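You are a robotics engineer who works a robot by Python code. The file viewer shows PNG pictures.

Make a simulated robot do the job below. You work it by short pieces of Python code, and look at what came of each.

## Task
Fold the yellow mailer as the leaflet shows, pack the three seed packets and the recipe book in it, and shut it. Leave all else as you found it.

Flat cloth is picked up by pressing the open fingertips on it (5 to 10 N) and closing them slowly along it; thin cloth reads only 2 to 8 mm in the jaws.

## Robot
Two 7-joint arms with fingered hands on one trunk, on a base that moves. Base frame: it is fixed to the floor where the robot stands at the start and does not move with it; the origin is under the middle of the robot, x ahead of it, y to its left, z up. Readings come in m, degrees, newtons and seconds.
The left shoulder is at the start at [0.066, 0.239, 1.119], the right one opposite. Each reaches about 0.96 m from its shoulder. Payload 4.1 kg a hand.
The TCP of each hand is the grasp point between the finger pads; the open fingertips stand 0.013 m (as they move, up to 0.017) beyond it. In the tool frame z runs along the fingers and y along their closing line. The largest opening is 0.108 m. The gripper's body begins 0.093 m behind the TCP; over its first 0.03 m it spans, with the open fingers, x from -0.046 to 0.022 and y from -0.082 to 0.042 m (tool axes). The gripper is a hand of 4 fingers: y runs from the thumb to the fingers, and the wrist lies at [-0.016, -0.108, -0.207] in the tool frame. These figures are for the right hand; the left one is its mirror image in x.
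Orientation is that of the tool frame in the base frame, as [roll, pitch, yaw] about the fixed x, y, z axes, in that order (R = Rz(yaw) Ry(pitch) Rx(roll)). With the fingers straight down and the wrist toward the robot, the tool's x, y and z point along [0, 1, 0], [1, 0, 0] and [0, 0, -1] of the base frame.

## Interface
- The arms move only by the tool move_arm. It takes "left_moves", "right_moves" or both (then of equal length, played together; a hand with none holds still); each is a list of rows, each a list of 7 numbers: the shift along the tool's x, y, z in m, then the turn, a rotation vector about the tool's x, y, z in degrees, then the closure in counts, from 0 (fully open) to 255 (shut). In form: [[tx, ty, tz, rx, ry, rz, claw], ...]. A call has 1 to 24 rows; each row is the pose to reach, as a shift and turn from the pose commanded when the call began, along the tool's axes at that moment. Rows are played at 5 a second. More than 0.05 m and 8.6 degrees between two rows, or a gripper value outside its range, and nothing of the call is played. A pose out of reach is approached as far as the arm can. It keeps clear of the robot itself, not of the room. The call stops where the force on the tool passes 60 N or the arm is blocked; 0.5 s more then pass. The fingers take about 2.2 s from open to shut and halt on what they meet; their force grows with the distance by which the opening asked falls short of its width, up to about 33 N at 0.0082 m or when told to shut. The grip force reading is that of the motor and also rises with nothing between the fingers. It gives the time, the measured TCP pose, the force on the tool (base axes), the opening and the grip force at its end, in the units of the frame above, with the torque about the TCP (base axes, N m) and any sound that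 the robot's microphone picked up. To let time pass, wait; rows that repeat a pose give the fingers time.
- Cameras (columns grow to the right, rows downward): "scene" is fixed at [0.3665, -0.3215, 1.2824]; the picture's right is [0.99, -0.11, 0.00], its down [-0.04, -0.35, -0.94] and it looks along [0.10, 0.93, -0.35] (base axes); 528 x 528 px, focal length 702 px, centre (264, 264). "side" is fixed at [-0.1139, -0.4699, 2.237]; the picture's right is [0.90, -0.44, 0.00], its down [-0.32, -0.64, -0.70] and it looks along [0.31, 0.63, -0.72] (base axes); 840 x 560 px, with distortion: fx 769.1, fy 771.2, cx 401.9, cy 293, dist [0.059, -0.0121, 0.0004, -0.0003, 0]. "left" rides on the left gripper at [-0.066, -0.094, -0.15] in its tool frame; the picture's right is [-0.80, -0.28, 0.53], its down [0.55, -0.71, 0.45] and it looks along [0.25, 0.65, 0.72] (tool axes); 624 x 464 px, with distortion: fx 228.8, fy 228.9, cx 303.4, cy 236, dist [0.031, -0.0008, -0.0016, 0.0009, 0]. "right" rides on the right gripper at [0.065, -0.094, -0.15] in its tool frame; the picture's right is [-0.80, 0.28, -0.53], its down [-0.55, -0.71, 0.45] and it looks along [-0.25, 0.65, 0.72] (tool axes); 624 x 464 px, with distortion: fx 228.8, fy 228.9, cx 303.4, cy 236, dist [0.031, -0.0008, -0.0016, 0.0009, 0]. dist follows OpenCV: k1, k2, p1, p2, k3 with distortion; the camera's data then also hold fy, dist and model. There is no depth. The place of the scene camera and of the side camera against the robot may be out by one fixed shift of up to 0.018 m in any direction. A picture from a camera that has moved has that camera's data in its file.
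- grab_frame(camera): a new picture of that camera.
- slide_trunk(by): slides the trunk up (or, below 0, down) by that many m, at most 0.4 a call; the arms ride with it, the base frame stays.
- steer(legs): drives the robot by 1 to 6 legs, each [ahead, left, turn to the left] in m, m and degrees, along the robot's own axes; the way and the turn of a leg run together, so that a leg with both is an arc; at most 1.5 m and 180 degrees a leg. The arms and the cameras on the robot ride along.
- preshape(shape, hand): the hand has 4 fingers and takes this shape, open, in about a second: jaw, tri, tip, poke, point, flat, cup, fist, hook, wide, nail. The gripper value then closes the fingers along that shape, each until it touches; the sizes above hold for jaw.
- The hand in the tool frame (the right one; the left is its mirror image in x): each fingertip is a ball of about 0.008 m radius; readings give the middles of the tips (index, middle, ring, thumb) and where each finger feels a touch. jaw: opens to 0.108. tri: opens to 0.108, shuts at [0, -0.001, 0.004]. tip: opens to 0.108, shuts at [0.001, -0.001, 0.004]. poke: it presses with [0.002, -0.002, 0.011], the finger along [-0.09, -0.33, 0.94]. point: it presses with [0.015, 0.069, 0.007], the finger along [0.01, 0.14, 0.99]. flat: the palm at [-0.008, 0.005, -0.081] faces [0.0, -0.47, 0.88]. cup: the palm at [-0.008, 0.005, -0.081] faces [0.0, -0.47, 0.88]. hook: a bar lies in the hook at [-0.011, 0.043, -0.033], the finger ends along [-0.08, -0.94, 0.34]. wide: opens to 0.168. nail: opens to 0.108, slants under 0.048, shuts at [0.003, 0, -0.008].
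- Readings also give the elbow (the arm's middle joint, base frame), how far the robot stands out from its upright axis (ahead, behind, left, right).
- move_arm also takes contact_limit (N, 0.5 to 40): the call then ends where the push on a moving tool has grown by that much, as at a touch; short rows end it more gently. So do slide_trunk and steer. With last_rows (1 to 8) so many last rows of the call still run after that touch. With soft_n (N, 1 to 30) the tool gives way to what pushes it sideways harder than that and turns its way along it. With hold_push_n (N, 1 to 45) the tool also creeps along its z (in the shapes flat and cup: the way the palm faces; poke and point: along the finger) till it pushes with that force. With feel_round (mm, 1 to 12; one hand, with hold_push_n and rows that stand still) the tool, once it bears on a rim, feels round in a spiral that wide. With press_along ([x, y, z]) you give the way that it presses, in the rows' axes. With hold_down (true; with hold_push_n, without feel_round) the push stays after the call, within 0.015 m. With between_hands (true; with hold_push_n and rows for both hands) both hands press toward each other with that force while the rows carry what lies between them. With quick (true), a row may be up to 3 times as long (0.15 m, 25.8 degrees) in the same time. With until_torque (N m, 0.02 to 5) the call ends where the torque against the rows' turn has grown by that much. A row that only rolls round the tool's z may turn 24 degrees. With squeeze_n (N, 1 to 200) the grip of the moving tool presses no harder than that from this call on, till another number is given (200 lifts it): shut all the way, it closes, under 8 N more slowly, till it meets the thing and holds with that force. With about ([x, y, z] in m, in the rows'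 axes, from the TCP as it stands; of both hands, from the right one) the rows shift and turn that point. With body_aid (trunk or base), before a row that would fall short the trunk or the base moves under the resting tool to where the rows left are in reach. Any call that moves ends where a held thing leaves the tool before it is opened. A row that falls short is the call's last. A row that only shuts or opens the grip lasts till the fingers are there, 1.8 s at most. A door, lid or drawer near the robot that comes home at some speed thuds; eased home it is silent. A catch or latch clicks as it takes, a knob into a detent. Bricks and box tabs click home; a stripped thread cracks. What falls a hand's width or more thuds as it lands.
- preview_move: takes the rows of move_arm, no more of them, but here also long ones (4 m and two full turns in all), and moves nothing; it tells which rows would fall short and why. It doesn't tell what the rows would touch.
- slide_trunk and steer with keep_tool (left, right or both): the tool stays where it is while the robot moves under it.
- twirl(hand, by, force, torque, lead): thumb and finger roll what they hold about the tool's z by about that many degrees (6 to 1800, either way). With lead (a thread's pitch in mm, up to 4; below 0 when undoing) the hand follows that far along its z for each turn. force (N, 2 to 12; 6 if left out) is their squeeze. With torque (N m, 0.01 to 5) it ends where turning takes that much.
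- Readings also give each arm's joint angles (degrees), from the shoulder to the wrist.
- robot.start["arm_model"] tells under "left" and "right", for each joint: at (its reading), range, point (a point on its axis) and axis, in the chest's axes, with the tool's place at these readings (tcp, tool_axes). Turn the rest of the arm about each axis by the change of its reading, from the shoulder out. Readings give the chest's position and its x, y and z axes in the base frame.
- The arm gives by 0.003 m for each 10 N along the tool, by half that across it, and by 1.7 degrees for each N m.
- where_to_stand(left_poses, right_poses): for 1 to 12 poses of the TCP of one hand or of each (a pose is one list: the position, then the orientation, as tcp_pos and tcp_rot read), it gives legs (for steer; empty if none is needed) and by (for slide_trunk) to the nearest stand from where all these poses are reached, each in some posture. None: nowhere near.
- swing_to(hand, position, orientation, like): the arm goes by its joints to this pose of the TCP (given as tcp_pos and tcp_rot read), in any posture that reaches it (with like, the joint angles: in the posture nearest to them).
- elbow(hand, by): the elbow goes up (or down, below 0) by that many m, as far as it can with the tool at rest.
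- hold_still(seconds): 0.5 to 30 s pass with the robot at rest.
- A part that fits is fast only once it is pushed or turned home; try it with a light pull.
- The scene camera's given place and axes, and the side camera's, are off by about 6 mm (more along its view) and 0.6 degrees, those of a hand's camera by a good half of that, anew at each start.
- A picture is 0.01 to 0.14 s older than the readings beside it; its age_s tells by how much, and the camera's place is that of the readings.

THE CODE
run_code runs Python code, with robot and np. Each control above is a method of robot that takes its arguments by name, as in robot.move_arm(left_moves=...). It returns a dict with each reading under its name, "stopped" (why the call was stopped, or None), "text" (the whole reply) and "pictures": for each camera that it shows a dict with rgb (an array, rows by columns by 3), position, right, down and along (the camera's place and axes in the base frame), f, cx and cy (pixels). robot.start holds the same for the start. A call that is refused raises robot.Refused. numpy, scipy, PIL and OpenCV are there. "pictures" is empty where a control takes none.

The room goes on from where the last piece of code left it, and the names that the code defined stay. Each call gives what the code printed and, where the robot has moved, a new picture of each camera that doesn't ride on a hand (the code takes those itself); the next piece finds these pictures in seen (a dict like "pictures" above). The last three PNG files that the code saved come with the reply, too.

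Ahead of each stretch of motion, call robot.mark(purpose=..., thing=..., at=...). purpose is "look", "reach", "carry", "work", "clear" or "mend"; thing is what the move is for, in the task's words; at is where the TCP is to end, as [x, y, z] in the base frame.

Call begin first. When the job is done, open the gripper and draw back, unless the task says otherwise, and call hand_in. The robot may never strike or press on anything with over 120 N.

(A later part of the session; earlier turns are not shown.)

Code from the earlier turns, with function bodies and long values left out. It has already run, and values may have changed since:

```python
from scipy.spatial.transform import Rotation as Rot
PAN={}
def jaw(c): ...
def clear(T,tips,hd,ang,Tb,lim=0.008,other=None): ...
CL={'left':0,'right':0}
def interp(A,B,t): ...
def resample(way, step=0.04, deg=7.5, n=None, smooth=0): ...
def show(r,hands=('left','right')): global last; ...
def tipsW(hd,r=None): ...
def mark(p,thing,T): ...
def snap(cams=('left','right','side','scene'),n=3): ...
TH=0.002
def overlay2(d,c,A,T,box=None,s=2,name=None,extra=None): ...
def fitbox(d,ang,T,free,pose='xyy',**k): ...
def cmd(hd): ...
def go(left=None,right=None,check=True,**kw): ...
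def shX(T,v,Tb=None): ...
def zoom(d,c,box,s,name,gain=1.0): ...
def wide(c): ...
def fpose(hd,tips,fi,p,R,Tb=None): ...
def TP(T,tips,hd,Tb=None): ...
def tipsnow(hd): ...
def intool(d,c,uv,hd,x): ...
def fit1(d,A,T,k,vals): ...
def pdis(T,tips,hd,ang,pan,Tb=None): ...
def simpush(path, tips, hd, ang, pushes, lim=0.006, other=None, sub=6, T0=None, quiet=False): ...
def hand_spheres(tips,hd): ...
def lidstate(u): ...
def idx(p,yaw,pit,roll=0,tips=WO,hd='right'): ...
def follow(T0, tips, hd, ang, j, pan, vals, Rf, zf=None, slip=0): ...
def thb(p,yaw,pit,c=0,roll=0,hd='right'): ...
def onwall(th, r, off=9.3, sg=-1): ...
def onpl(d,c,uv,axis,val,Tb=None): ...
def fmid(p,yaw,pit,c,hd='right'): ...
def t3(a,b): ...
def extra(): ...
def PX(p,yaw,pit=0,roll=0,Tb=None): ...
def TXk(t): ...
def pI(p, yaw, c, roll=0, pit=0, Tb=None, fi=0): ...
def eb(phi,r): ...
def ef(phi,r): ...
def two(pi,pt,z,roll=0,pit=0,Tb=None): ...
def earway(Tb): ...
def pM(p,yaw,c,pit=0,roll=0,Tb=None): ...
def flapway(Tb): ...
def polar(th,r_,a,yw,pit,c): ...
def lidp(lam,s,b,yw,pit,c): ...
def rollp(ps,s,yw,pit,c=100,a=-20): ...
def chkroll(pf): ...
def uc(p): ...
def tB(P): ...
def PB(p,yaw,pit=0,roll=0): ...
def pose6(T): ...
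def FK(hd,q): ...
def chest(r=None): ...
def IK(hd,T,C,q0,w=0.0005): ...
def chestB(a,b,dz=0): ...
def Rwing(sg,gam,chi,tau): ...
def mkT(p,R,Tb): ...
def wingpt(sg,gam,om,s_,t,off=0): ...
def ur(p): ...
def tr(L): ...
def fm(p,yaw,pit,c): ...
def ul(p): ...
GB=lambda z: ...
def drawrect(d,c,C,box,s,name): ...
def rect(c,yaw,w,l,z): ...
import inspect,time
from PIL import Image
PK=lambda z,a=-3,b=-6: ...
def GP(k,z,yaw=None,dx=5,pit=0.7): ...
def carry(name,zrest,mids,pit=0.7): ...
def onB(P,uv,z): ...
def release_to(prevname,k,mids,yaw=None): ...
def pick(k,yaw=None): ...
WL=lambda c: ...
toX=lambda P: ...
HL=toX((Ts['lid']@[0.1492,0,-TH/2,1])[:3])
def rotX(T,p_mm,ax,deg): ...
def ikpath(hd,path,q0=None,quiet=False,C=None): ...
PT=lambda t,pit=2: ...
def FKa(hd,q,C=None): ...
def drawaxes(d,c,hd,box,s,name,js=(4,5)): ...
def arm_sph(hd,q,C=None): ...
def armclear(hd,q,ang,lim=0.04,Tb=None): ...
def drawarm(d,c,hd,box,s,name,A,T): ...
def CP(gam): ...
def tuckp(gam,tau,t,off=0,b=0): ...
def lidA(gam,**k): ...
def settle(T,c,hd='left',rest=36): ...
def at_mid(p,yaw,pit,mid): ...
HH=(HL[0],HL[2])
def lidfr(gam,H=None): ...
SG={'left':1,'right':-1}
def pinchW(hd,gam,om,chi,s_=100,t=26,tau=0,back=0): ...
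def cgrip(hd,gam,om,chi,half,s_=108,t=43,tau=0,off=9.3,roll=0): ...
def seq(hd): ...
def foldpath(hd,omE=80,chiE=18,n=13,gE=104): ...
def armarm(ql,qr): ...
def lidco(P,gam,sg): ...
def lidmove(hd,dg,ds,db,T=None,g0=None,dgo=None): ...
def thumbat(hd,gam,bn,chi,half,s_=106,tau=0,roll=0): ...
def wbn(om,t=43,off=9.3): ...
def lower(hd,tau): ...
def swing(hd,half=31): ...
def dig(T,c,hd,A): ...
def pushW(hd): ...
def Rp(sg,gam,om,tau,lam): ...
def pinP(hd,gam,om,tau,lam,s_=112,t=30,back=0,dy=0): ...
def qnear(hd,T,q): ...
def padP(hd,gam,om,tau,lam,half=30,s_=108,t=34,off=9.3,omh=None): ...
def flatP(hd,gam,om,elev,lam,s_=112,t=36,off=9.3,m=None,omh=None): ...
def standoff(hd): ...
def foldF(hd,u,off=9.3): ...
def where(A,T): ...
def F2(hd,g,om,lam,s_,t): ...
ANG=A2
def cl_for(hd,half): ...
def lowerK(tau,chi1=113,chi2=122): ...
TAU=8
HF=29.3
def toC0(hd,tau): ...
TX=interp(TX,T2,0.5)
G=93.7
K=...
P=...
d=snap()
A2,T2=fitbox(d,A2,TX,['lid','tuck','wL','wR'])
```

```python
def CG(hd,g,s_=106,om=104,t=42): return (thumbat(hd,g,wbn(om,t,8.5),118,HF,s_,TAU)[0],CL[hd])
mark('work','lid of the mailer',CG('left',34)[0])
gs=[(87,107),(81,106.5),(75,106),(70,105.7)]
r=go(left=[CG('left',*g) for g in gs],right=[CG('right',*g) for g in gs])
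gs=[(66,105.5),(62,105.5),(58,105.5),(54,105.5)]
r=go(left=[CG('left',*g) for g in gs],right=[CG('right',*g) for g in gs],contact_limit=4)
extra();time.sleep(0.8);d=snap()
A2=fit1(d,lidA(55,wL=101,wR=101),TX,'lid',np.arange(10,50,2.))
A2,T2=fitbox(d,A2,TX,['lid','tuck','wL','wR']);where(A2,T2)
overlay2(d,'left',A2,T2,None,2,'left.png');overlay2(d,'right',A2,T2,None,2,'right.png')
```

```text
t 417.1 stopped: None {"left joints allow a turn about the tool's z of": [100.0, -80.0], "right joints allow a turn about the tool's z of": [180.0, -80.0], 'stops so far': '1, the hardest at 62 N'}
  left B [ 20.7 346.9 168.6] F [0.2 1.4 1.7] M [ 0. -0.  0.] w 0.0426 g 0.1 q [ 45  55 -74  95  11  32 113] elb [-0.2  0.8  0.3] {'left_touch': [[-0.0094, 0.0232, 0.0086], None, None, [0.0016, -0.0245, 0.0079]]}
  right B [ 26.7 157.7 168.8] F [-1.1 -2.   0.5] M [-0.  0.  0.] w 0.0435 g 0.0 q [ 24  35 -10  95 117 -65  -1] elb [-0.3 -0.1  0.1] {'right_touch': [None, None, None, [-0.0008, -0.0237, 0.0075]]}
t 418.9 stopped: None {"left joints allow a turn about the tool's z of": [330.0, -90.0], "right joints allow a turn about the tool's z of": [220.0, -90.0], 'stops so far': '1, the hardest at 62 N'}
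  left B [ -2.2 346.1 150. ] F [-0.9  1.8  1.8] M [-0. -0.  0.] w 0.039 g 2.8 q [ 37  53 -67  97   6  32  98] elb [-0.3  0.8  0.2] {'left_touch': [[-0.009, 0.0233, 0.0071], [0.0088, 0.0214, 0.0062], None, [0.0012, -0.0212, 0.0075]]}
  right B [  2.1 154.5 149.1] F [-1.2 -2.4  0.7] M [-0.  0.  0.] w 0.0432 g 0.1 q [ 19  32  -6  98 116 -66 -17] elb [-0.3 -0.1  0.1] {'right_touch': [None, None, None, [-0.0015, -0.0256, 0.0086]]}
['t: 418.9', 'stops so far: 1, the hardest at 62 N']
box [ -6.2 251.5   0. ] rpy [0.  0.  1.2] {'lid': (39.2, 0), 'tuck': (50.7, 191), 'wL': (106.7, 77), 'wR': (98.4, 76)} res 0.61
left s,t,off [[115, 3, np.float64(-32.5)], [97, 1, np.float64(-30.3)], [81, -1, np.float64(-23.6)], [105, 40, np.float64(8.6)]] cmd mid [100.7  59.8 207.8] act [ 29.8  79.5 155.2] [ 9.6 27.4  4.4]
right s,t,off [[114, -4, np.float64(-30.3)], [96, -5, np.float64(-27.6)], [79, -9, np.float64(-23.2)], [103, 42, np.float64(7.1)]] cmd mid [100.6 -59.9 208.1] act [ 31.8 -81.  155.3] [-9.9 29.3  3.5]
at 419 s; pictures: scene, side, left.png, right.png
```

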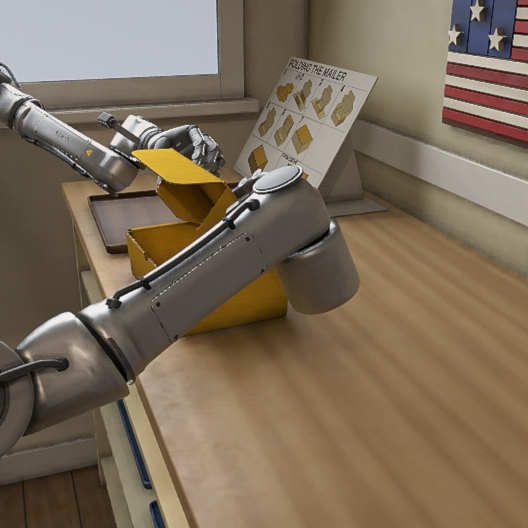

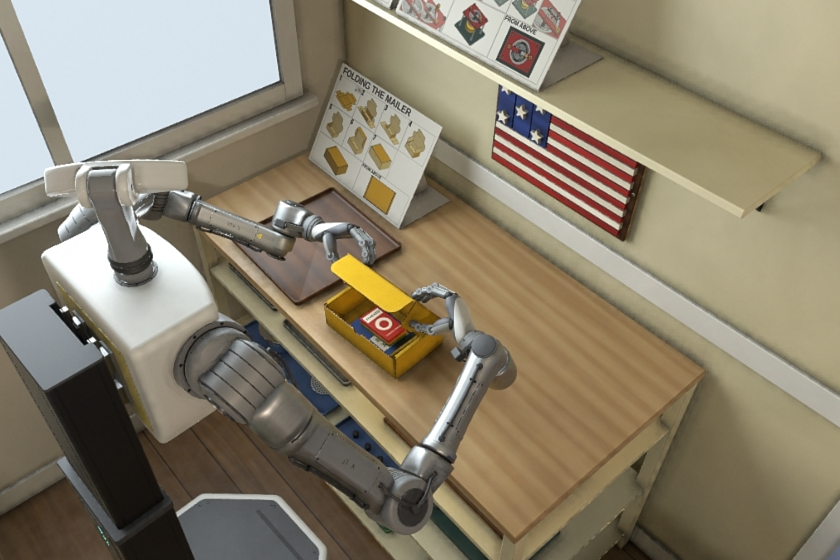

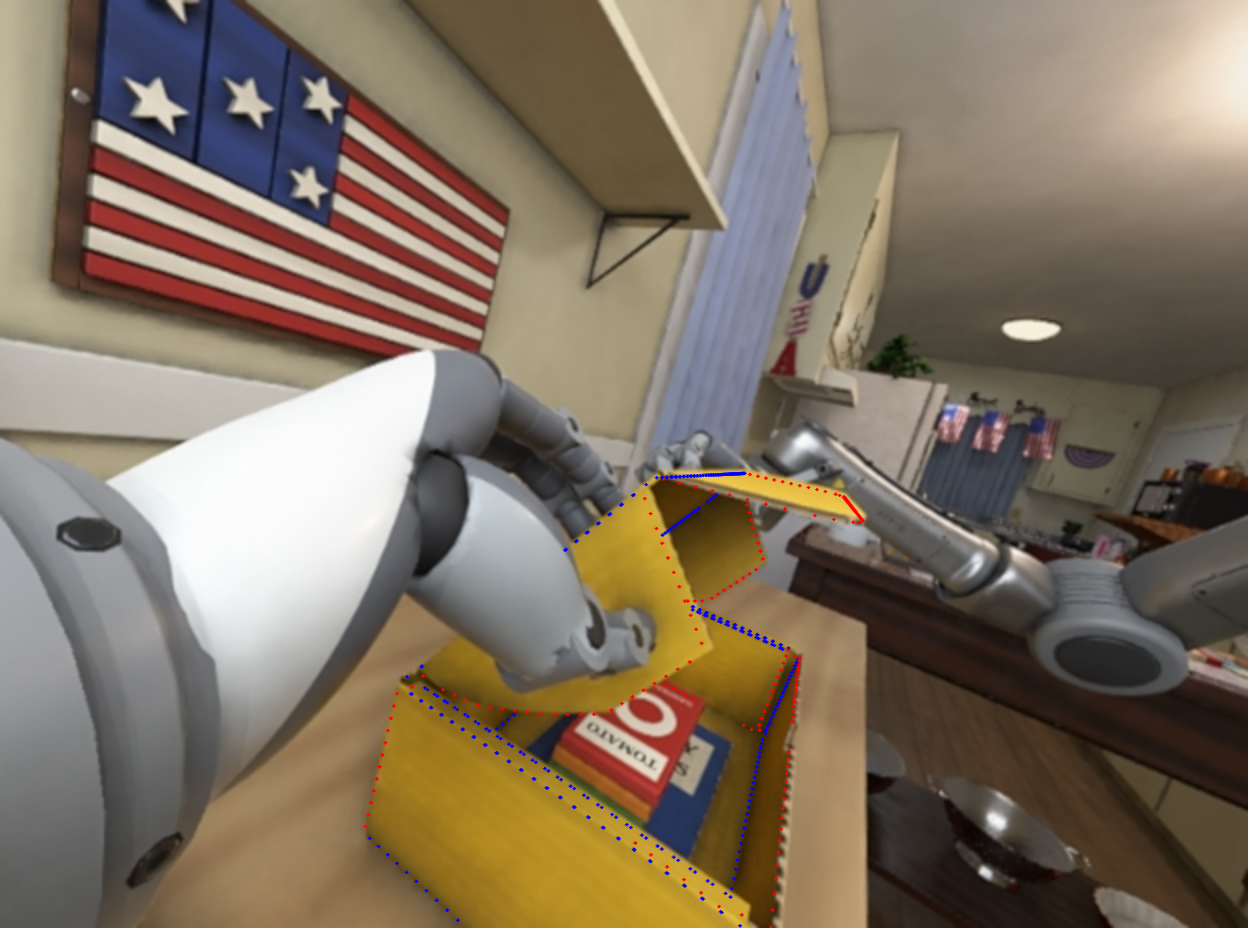

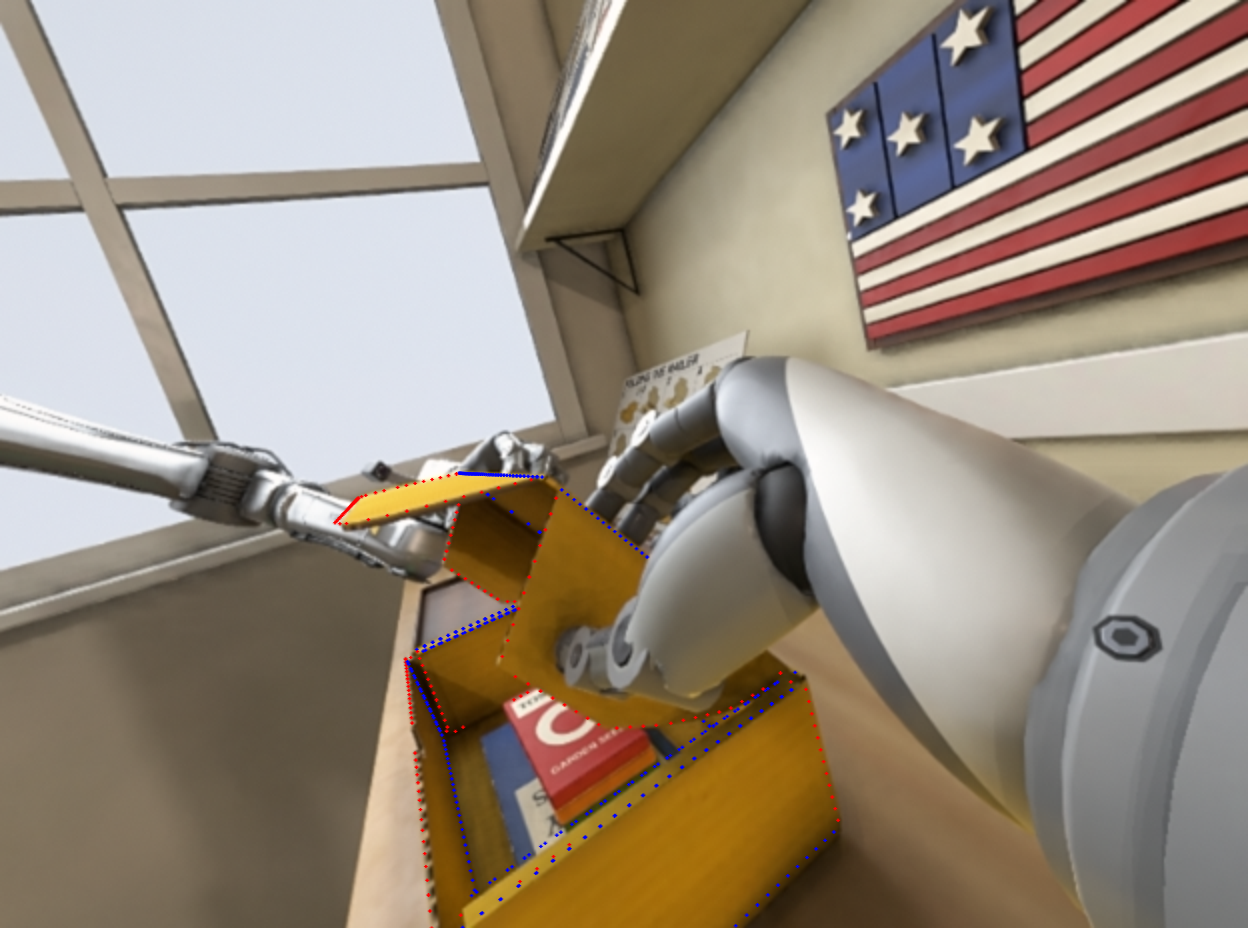

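```python
d=snap()
zoom(d,'scene',(0,0,528,528),2,'a.png')
zoom(d,'side',(250,100,600,400),3,'b.png')
Image.fromarray(np.hstack([d['left']['rgb'],d['right']['rgb']]).astype('u1')).save('c.png')
print(A2,ANG)
```

```text
{'back': 86.4, 'lid': np.float64(39.22707632961362), 'wR': np.float64(98.36600640471346), 'eBL': np.float64(89.18282322537323), 'eBR': 89, 'tuck': np.float64(50.69524669700976), 'front': np.float64(85.1220295021931), 'eFR': 89, 'eFL': np.float64(90.38081526970807), 'spR': 88, 'inR': 92, 'outR': 90, 'wL': np.float64(106.73049126588496), 'outL': 90, 'spL': 95, 'inL': 85} {'back': 86.4, 'lid': np.float64(-0.34970051674081926), 'wR': np.float64(57.07026002256296), 'eBL': np.float64(89.18282322537323), 'eBR': 89, 'tuck': np.float64(54.93544644097432), 'front': np.float64(85.1220295021931), 'eFR': 89, 'eFL': np.float64(90.38081526970807), 'spR': 88, 'inR': 92, 'outR': 90, 'wL': np.float64(56.71093616166208), 'outL': 90, 'spL': 95, 'inL': 85}
at 419 s; pictures: a.png, b.png, c.png
```

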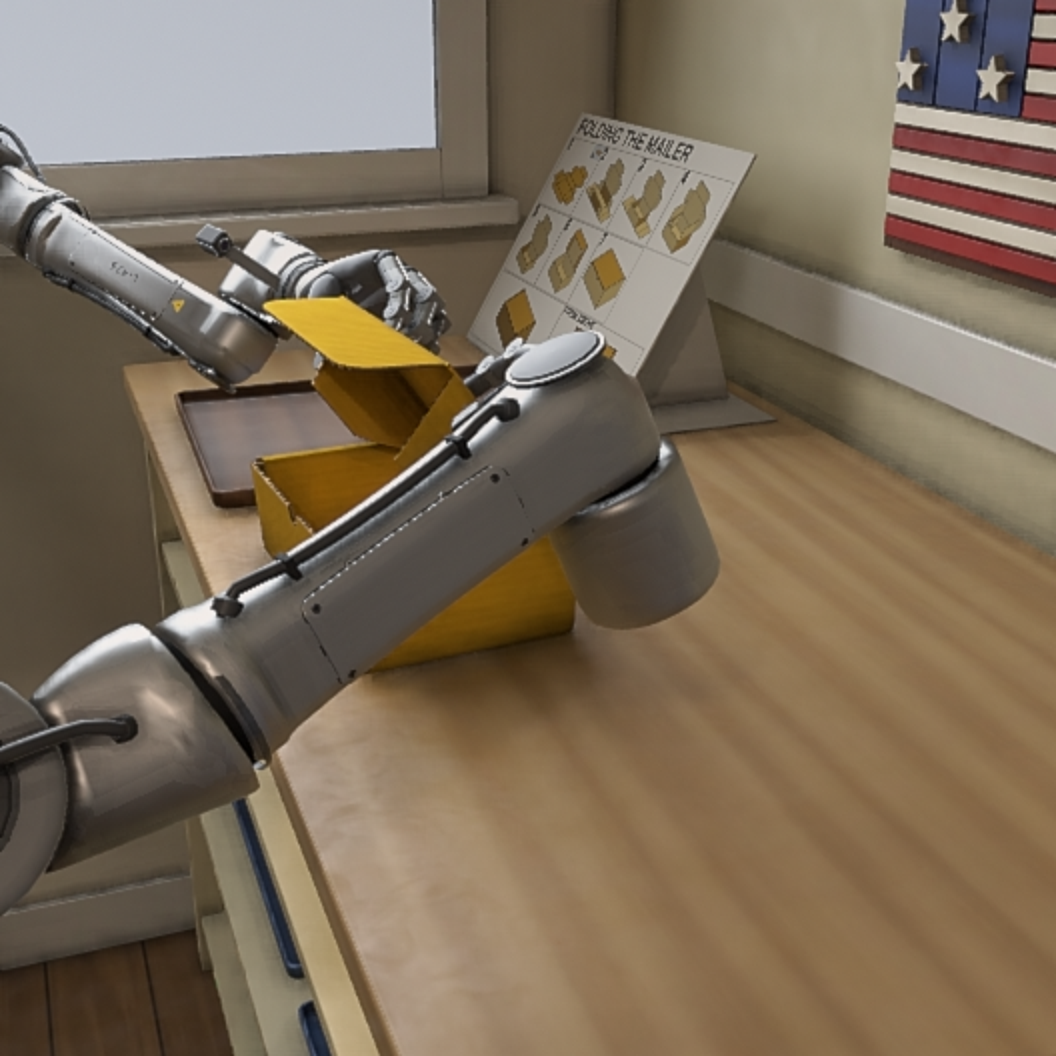

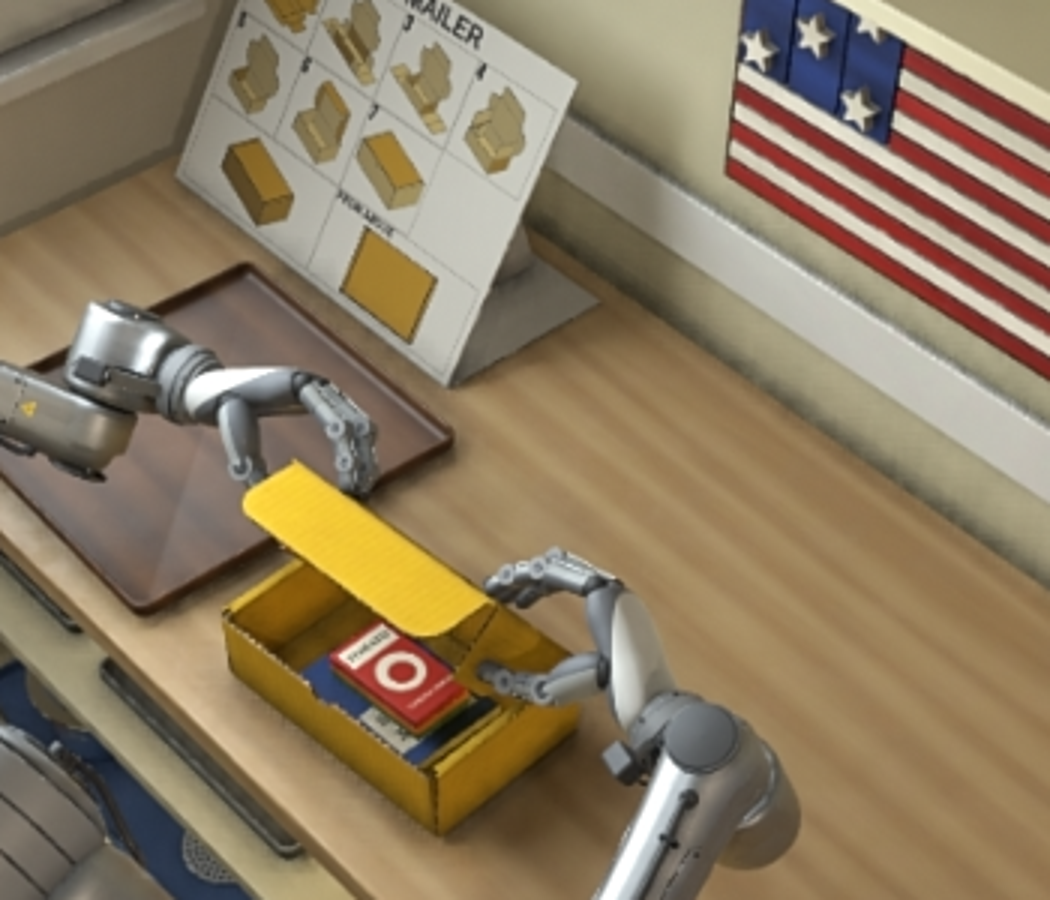

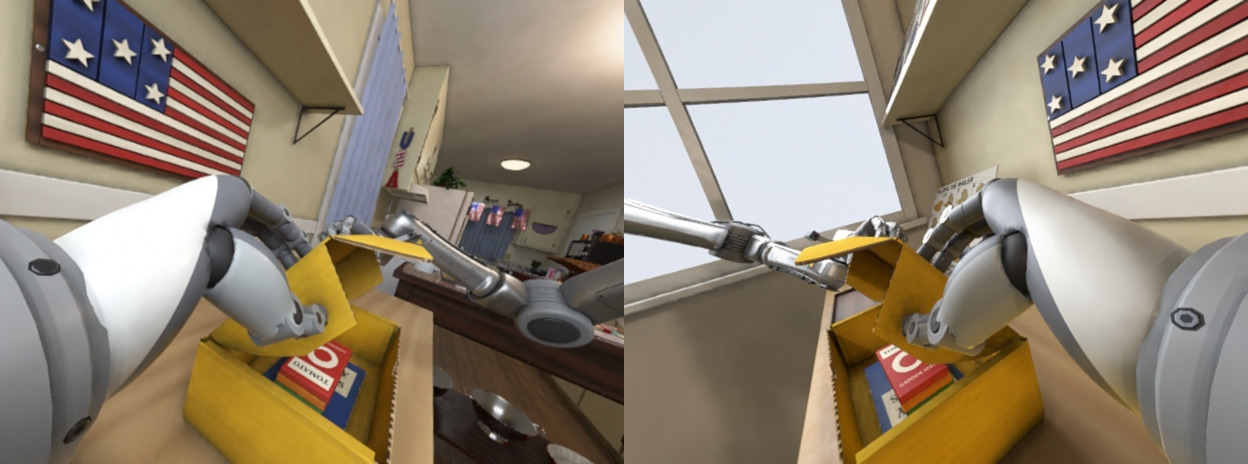

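```python
for n in ['lid','wL','wR','tuck','front','back','inL','spL','outL']:
    print(n,PAN[n][0],(np.array(PAN[n][1])*1000).round(1).tolist(),np.round(np.array(PAN[n][2])*1000,1),PAN[n][3])
print(HL,HH,TH)
for g in (54,50,46,42,38,34,30):
    A=lidA(g,wL=104,wR=100,tuck=52)
    print(g,[clear(CG(hd,g,105.5)[0],jaw(154),hd,A,TX,0.015) for hd in ('left','right')])
for hd in('left','right'):
    o=ikpath(hd,[CG(hd,g,105.5) for g in (50,46,42,38,34)])
    print([armclear(hd,x[0],lidA(40,wL=104,wR=100,tuck=52)) for x in o])
```

```text
lid back [[149.2, -108.2], [298.8, -108.2], [298.8, 108.2], [149.2, 108.2]] [149.2   0. ] [1. 0.]
wL lid [[152.7, 108.2], [154.7, 119.3], [167.9, 139.6], [192.1, 158.8], [215.4, 171.9], [269.0, 171.9], [292.2, 108.2]] [  0.  108.2] [0. 1.]
wR lid [[152.7, -108.2], [154.7, -119.3], [167.9, -139.6], [192.1, -158.8], [215.4, -171.9], [269.0, -171.9], [292.2, -108.2]] [   0.  -108.2] [ 0. -1.]
tuck lid [[298.8, -103.7], [346.9, -103.7], [361.0, -97.6], [367.1, -82.9], [367.1, 82.9], [361.0, 97.6], [346.9, 103.7], [298.8, 103.7]] [298.8   0. ] [1. 0.]
front base [[-76.3, -114.8], [-149.2, -114.8], [-149.2, 114.8], [-76.3, 114.8]] [-76.3   0. ] [-1.  0.]
back base [[76.3, -114.8], [149.2, -114.8], [149.2, 114.8], [76.3, 114.8]] [76.3  0. ] [1. 0.]
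inL spL [[-73.8, 199.2], [-70.8, 269.5], [70.8, 269.5], [73.8, 199.2]] [  0.  199.2] [0. 1.]
spL outL [[-73.8, 191.6], [-73.8, 199.2], [73.8, 199.2], [73.8, 191.6]] [  0.  191.6] [0. 1.]
outL base [[-77.9, 118.3], [-77.9, 191.6], [77.9, 191.6], [77.9, 118.3]] [  0.  118.3] [0. 1.]
[81.   0.  71.7] (np.float64(80.98892007405539), np.float64(71.70167526275695)) 0.002
54 [{'lid': 'idxT:-1', 'wL': 'th3:-0'}, {'lid': 'idxT:-1', 'wR': 'th3:-3'}]
50 [{'lid': 'idxT:-1', 'wL': 'th3:-0'}, {'lid': 'idxT:-1', 'wR': 'th3:-3'}]
46 [{'lid': 'idxT:-1', 'wL': 'th3:-0'}, {'lid': 'idxT:-1', 'wR': 'th3:-3'}]
42 [{'lid': 'idxT:-1', 'wL': 'th3:-0'}, {'lid': 'idxT:-1', 'wR': 'th3:-3'}]
38 [{'lid': 'idxT:-1', 'wL': 'th3:-0'}, {'lid': 'idxT:-1', 'wR': 'th3:-3'}]
34 [{'lid': 'idxT:-1', 'outL': 'th3:14', 'spL': 'th3:14', 'inL': 'th3:15', 'wL': 'th3:-0'}, {'lid': 'idxT:-1', 'outR': 'th3:14', 'spR': 'th3:14', 'inR': 'th3:14', 'wR': 'th3:-3'}]
30 [{'lid': 'idxT:-1', 'eFL': 'th3:8', 'outL': 'th3:7', 'spL': 'th3:7', 'inL': 'th3:7', 'wL': 'th3:-0'}, {'lid': 'idxT:-1', 'eFR': 'th3:8', 'outR': 'th3:7', 'spR': 'th3:6', 'inR': 'th3:6', 'wR': 'th3:-3'}]
   [ -0.  94. 144.] q [ 36  52 -66  96   5  33  94] err 0.0 0.0 elb [-253.  546.  239.] wr [ -7. 328. 155.]
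   [ -5.  94. 139.] q [ 34  51 -65  96   4  34  90] err 0.0 0.0 elb [-260.  545.  230.] wr [-13. 328. 149.]
   [-10.  94. 132.] q [ 32  51 -63  96   2  34  86] err 0.0 0.0 elb [-266.  543.  222.] wr [-18. 328. 142.]
   [-14.  94. 126.] q [ 31  50 -62  95   1  35  83] err 0.0 0.0 elb [-272.  542.  214.] wr [-23. 328. 135.]
   [-17.  94. 119.] q [ 29  49 -61  95   0  36  79] err 0.0 0.0 elb [-278.  540.  207.] wr [-27. 328. 128.]
[{}, {'table': 55}, {'table': 48}, {'table': 41}, {'table': 33}]
   [ -0. -94. 144.] q [ 18  31  -6  98 116 -67 -22] err 0.0 0.0 elb [-345. -380.  122.] wr [  -7. -328.  155.]
   [ -5. -94. 139.] q [ 17  30  -5  99 116 -68 -26] err 0.0 0.0 elb [-351. -376.  117.] wr [ -13. -328.  149.]
   [-10. -94. 132.] q [ 16  29  -4  99 117 -68 -31] err 0.0 0.0 elb [-357. -372.  112.] wr [ -18. -328.  142.]
   [-14. -94. 126.] q [ 15  29  -3  99 117 -69 -36] err 0.0 0.0 elb [-363. -368.  108.] wr [ -23. -328.  135.]
   [-17. -94. 119.] q [ 14  28  -2  98 117 -70 -40] err 0.0 0.0 elb [-368. -363.  103.] wr [ -27. -328.  128.]
[{}, {}, {}, {}, {}]
at 419 s; pictures: none, as the robot has not moved
```

```python
gs=(51,48,45,42,39,36)
mark('work','lower the lid with its wings inside the side walls',CG('right',36,105.5)[0])
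r=go(left=[CG('left',g,105.5) for g in gs],right=[CG('right',g,105.5) for g in gs],contact_limit=5)
extra()
import time;time.sleep(0.8)
d=snap()
zoom(d,'scene',(80,100,380,400),3,'a.png')
zoom(d,'side',(290,190,520,400),4,'b.png')
Image.fromarray(np.hstack([d['left']['rgb'],d['right']['rgb']]).astype('u1')).save('c.png')
```

```text
t 420.9 stopped: None {"left joints allow a turn about the tool's z of": [300.0, -230.0], "right joints allow a turn about the tool's z of": [190.0, -140.0], 'stops so far': '1, the hardest at 62 N'}
  left B [-23.7 346.4 122.7] F [-0.9  1.2  2.3] M [ 0. -0. -0.] w 0.0382 g 0.7 q [ 30  50 -62  96   0  35  80] elb [-0.3  0.8  0.2] {'left_touch': [[-0.0093, 0.0221, 0.008], None, [0.0267, 0.0172, 0.0038], [0.0021, -0.0238, 0.008]]}
  right B [-18.3 156.5 122.3] F [ 0.1 -0.3  1.7] M [-0. -0.  0.] w 0.0396 g 2.7 q [ 14  28  -2  99 117 -70 -38] elb [-0.4 -0.1  0.1] {'right_touch': [[0.009, 0.0204, 0.0069], [-0.0092, 0.0202, 0.0065], [-0.0263, 0.0169, 0.0026], [-0.001, -0.0218, 0.0079]]}
['t: 420.9', 'stops so far: 1, the hardest at 62 N']
at 421 s; pictures: scene, side, a.png, b.png, c.png
```

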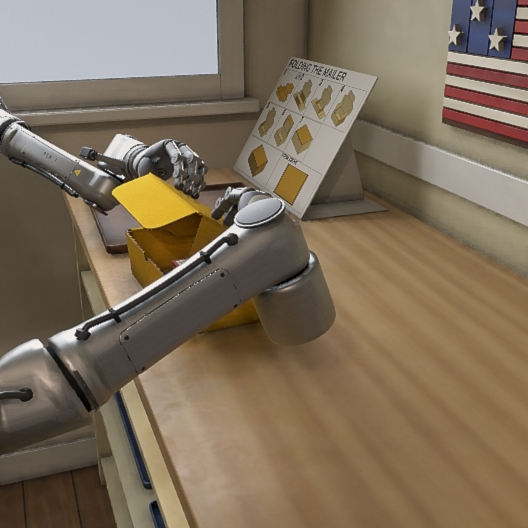

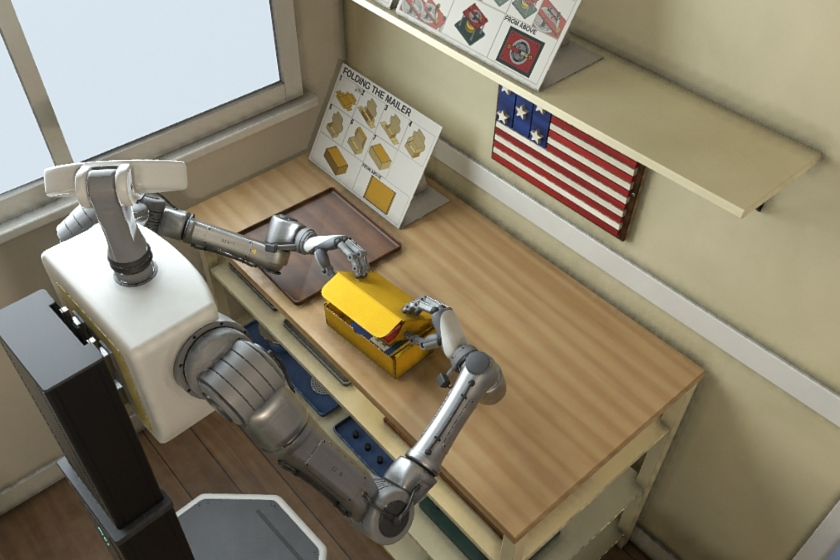

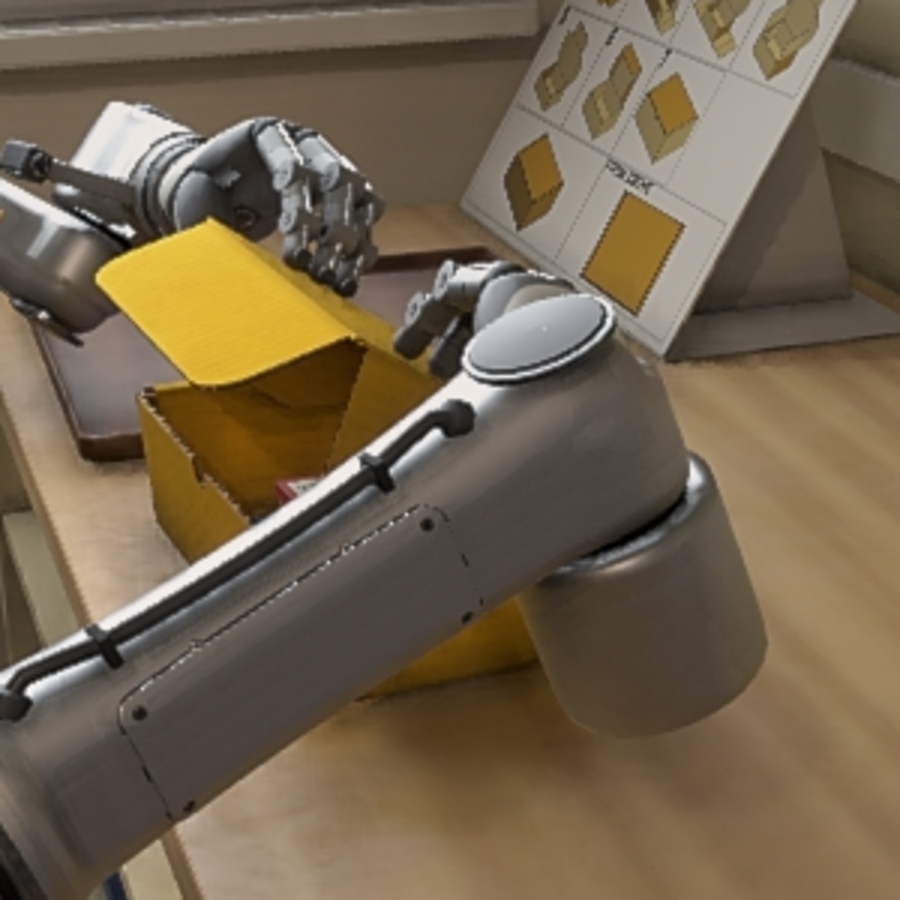

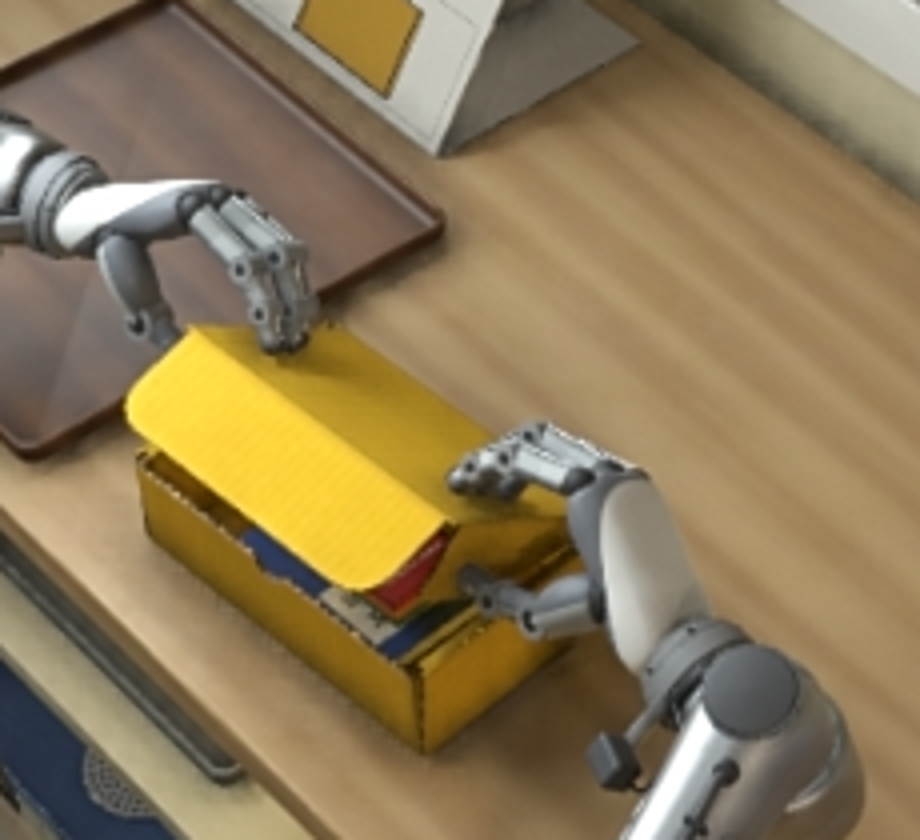

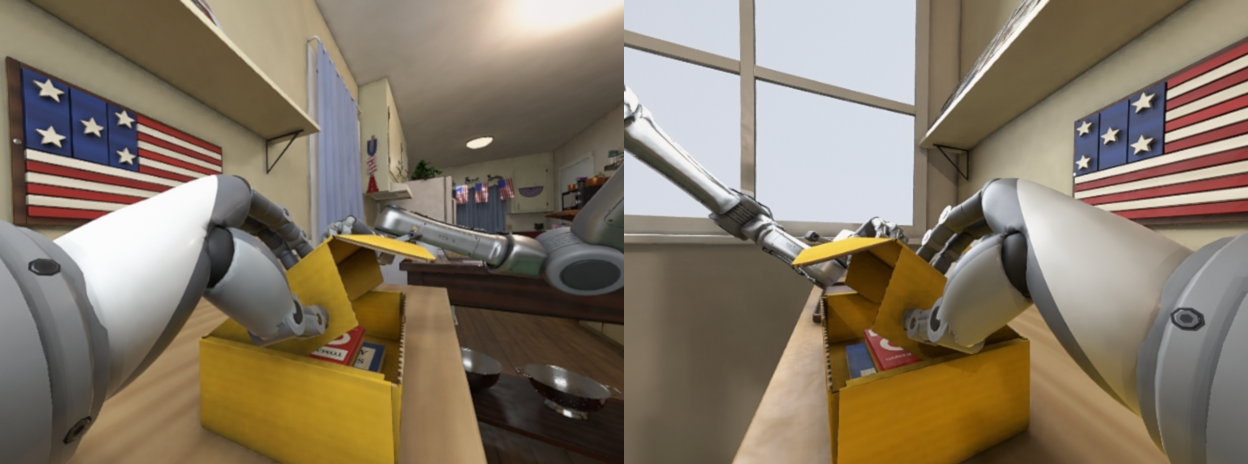

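```python
A3=lidA(36,wL=105,wR=102,tuck=51)
A3=fit1(d,A3,T2,'lid',np.arange(52,64,.5))
A3=fit1(d,A3,T2,'tuck',np.arange(44,60,1.))
A3,T3=fitbox(d,A3,T2,['lid','tuck','wL','wR','back','front'])
print({k:round(float(A3[k]),1) for k in ['lid','tuck','wL','wR','back','front']},'gam',180-A3['back']-A3['lid'])
D=np.linalg.inv(TX)@T3;print(D[:3,3]*1000,Rot.from_matrix(D[:3,:3]).as_rotvec(degrees=True))
overlay2(d,'left',A3,T3,(180,200,460,464),4,'a.png');overlay2(d,'right',A3,T3,(150,200,430,464),4,'b.png');overlay2(d,'side',A3,T3,(300,240,480,400),6,'c.png')
for hd in('left','right'):
    print(hd,[lidco(p,180-A3['back']-A3['lid'],SG[hd]).round(1) for p in tipsW(hd)],[toX(p).round(0) for p in tipsW(hd)])
```

```text
box [ -6.8 251.8   0. ] rpy [0.  0.  1.7] {'lid': (54.7, 0), 'tuck': (54.7, 193), 'wL': (104.0, 49), 'wR': (98.2, 59), 'back': (88.3, 0), 'front': (86.0, 120)} res 0.54
{'lid': 54.7, 'tuck': 54.7, 'wL': 104.0, 'wR': 98.2, 'back': 88.3, 'front': 86.0} gam 37.04145675460407
[-1.2  1.   0. ] [0.  0.  0.5]
left [array([116. ,  77.7,  -3.9]), array([99.6, 80.9, -5.4]), array([81.9, 88. , -4.2]), array([105.2, 106.6,  43.5])] [array([ -9.,  78., 145.]), array([  5.,  81., 136.]), array([ 18.,  88., 124.]), array([-29., 107., 100.])]
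right [array([115.6,  77.4,  -4.3]), array([97.2, 80.1, -4.9]), array([79.4, 87.2, -5.7]), array([103.8, 104.1,  42.4])] [array([ -9., -77., 145.]), array([  6., -80., 134.]), array([ 21., -87., 124.]), array([ -27., -104.,  100.])]
at 421 s; pictures: a.png, b.png, c.png
```

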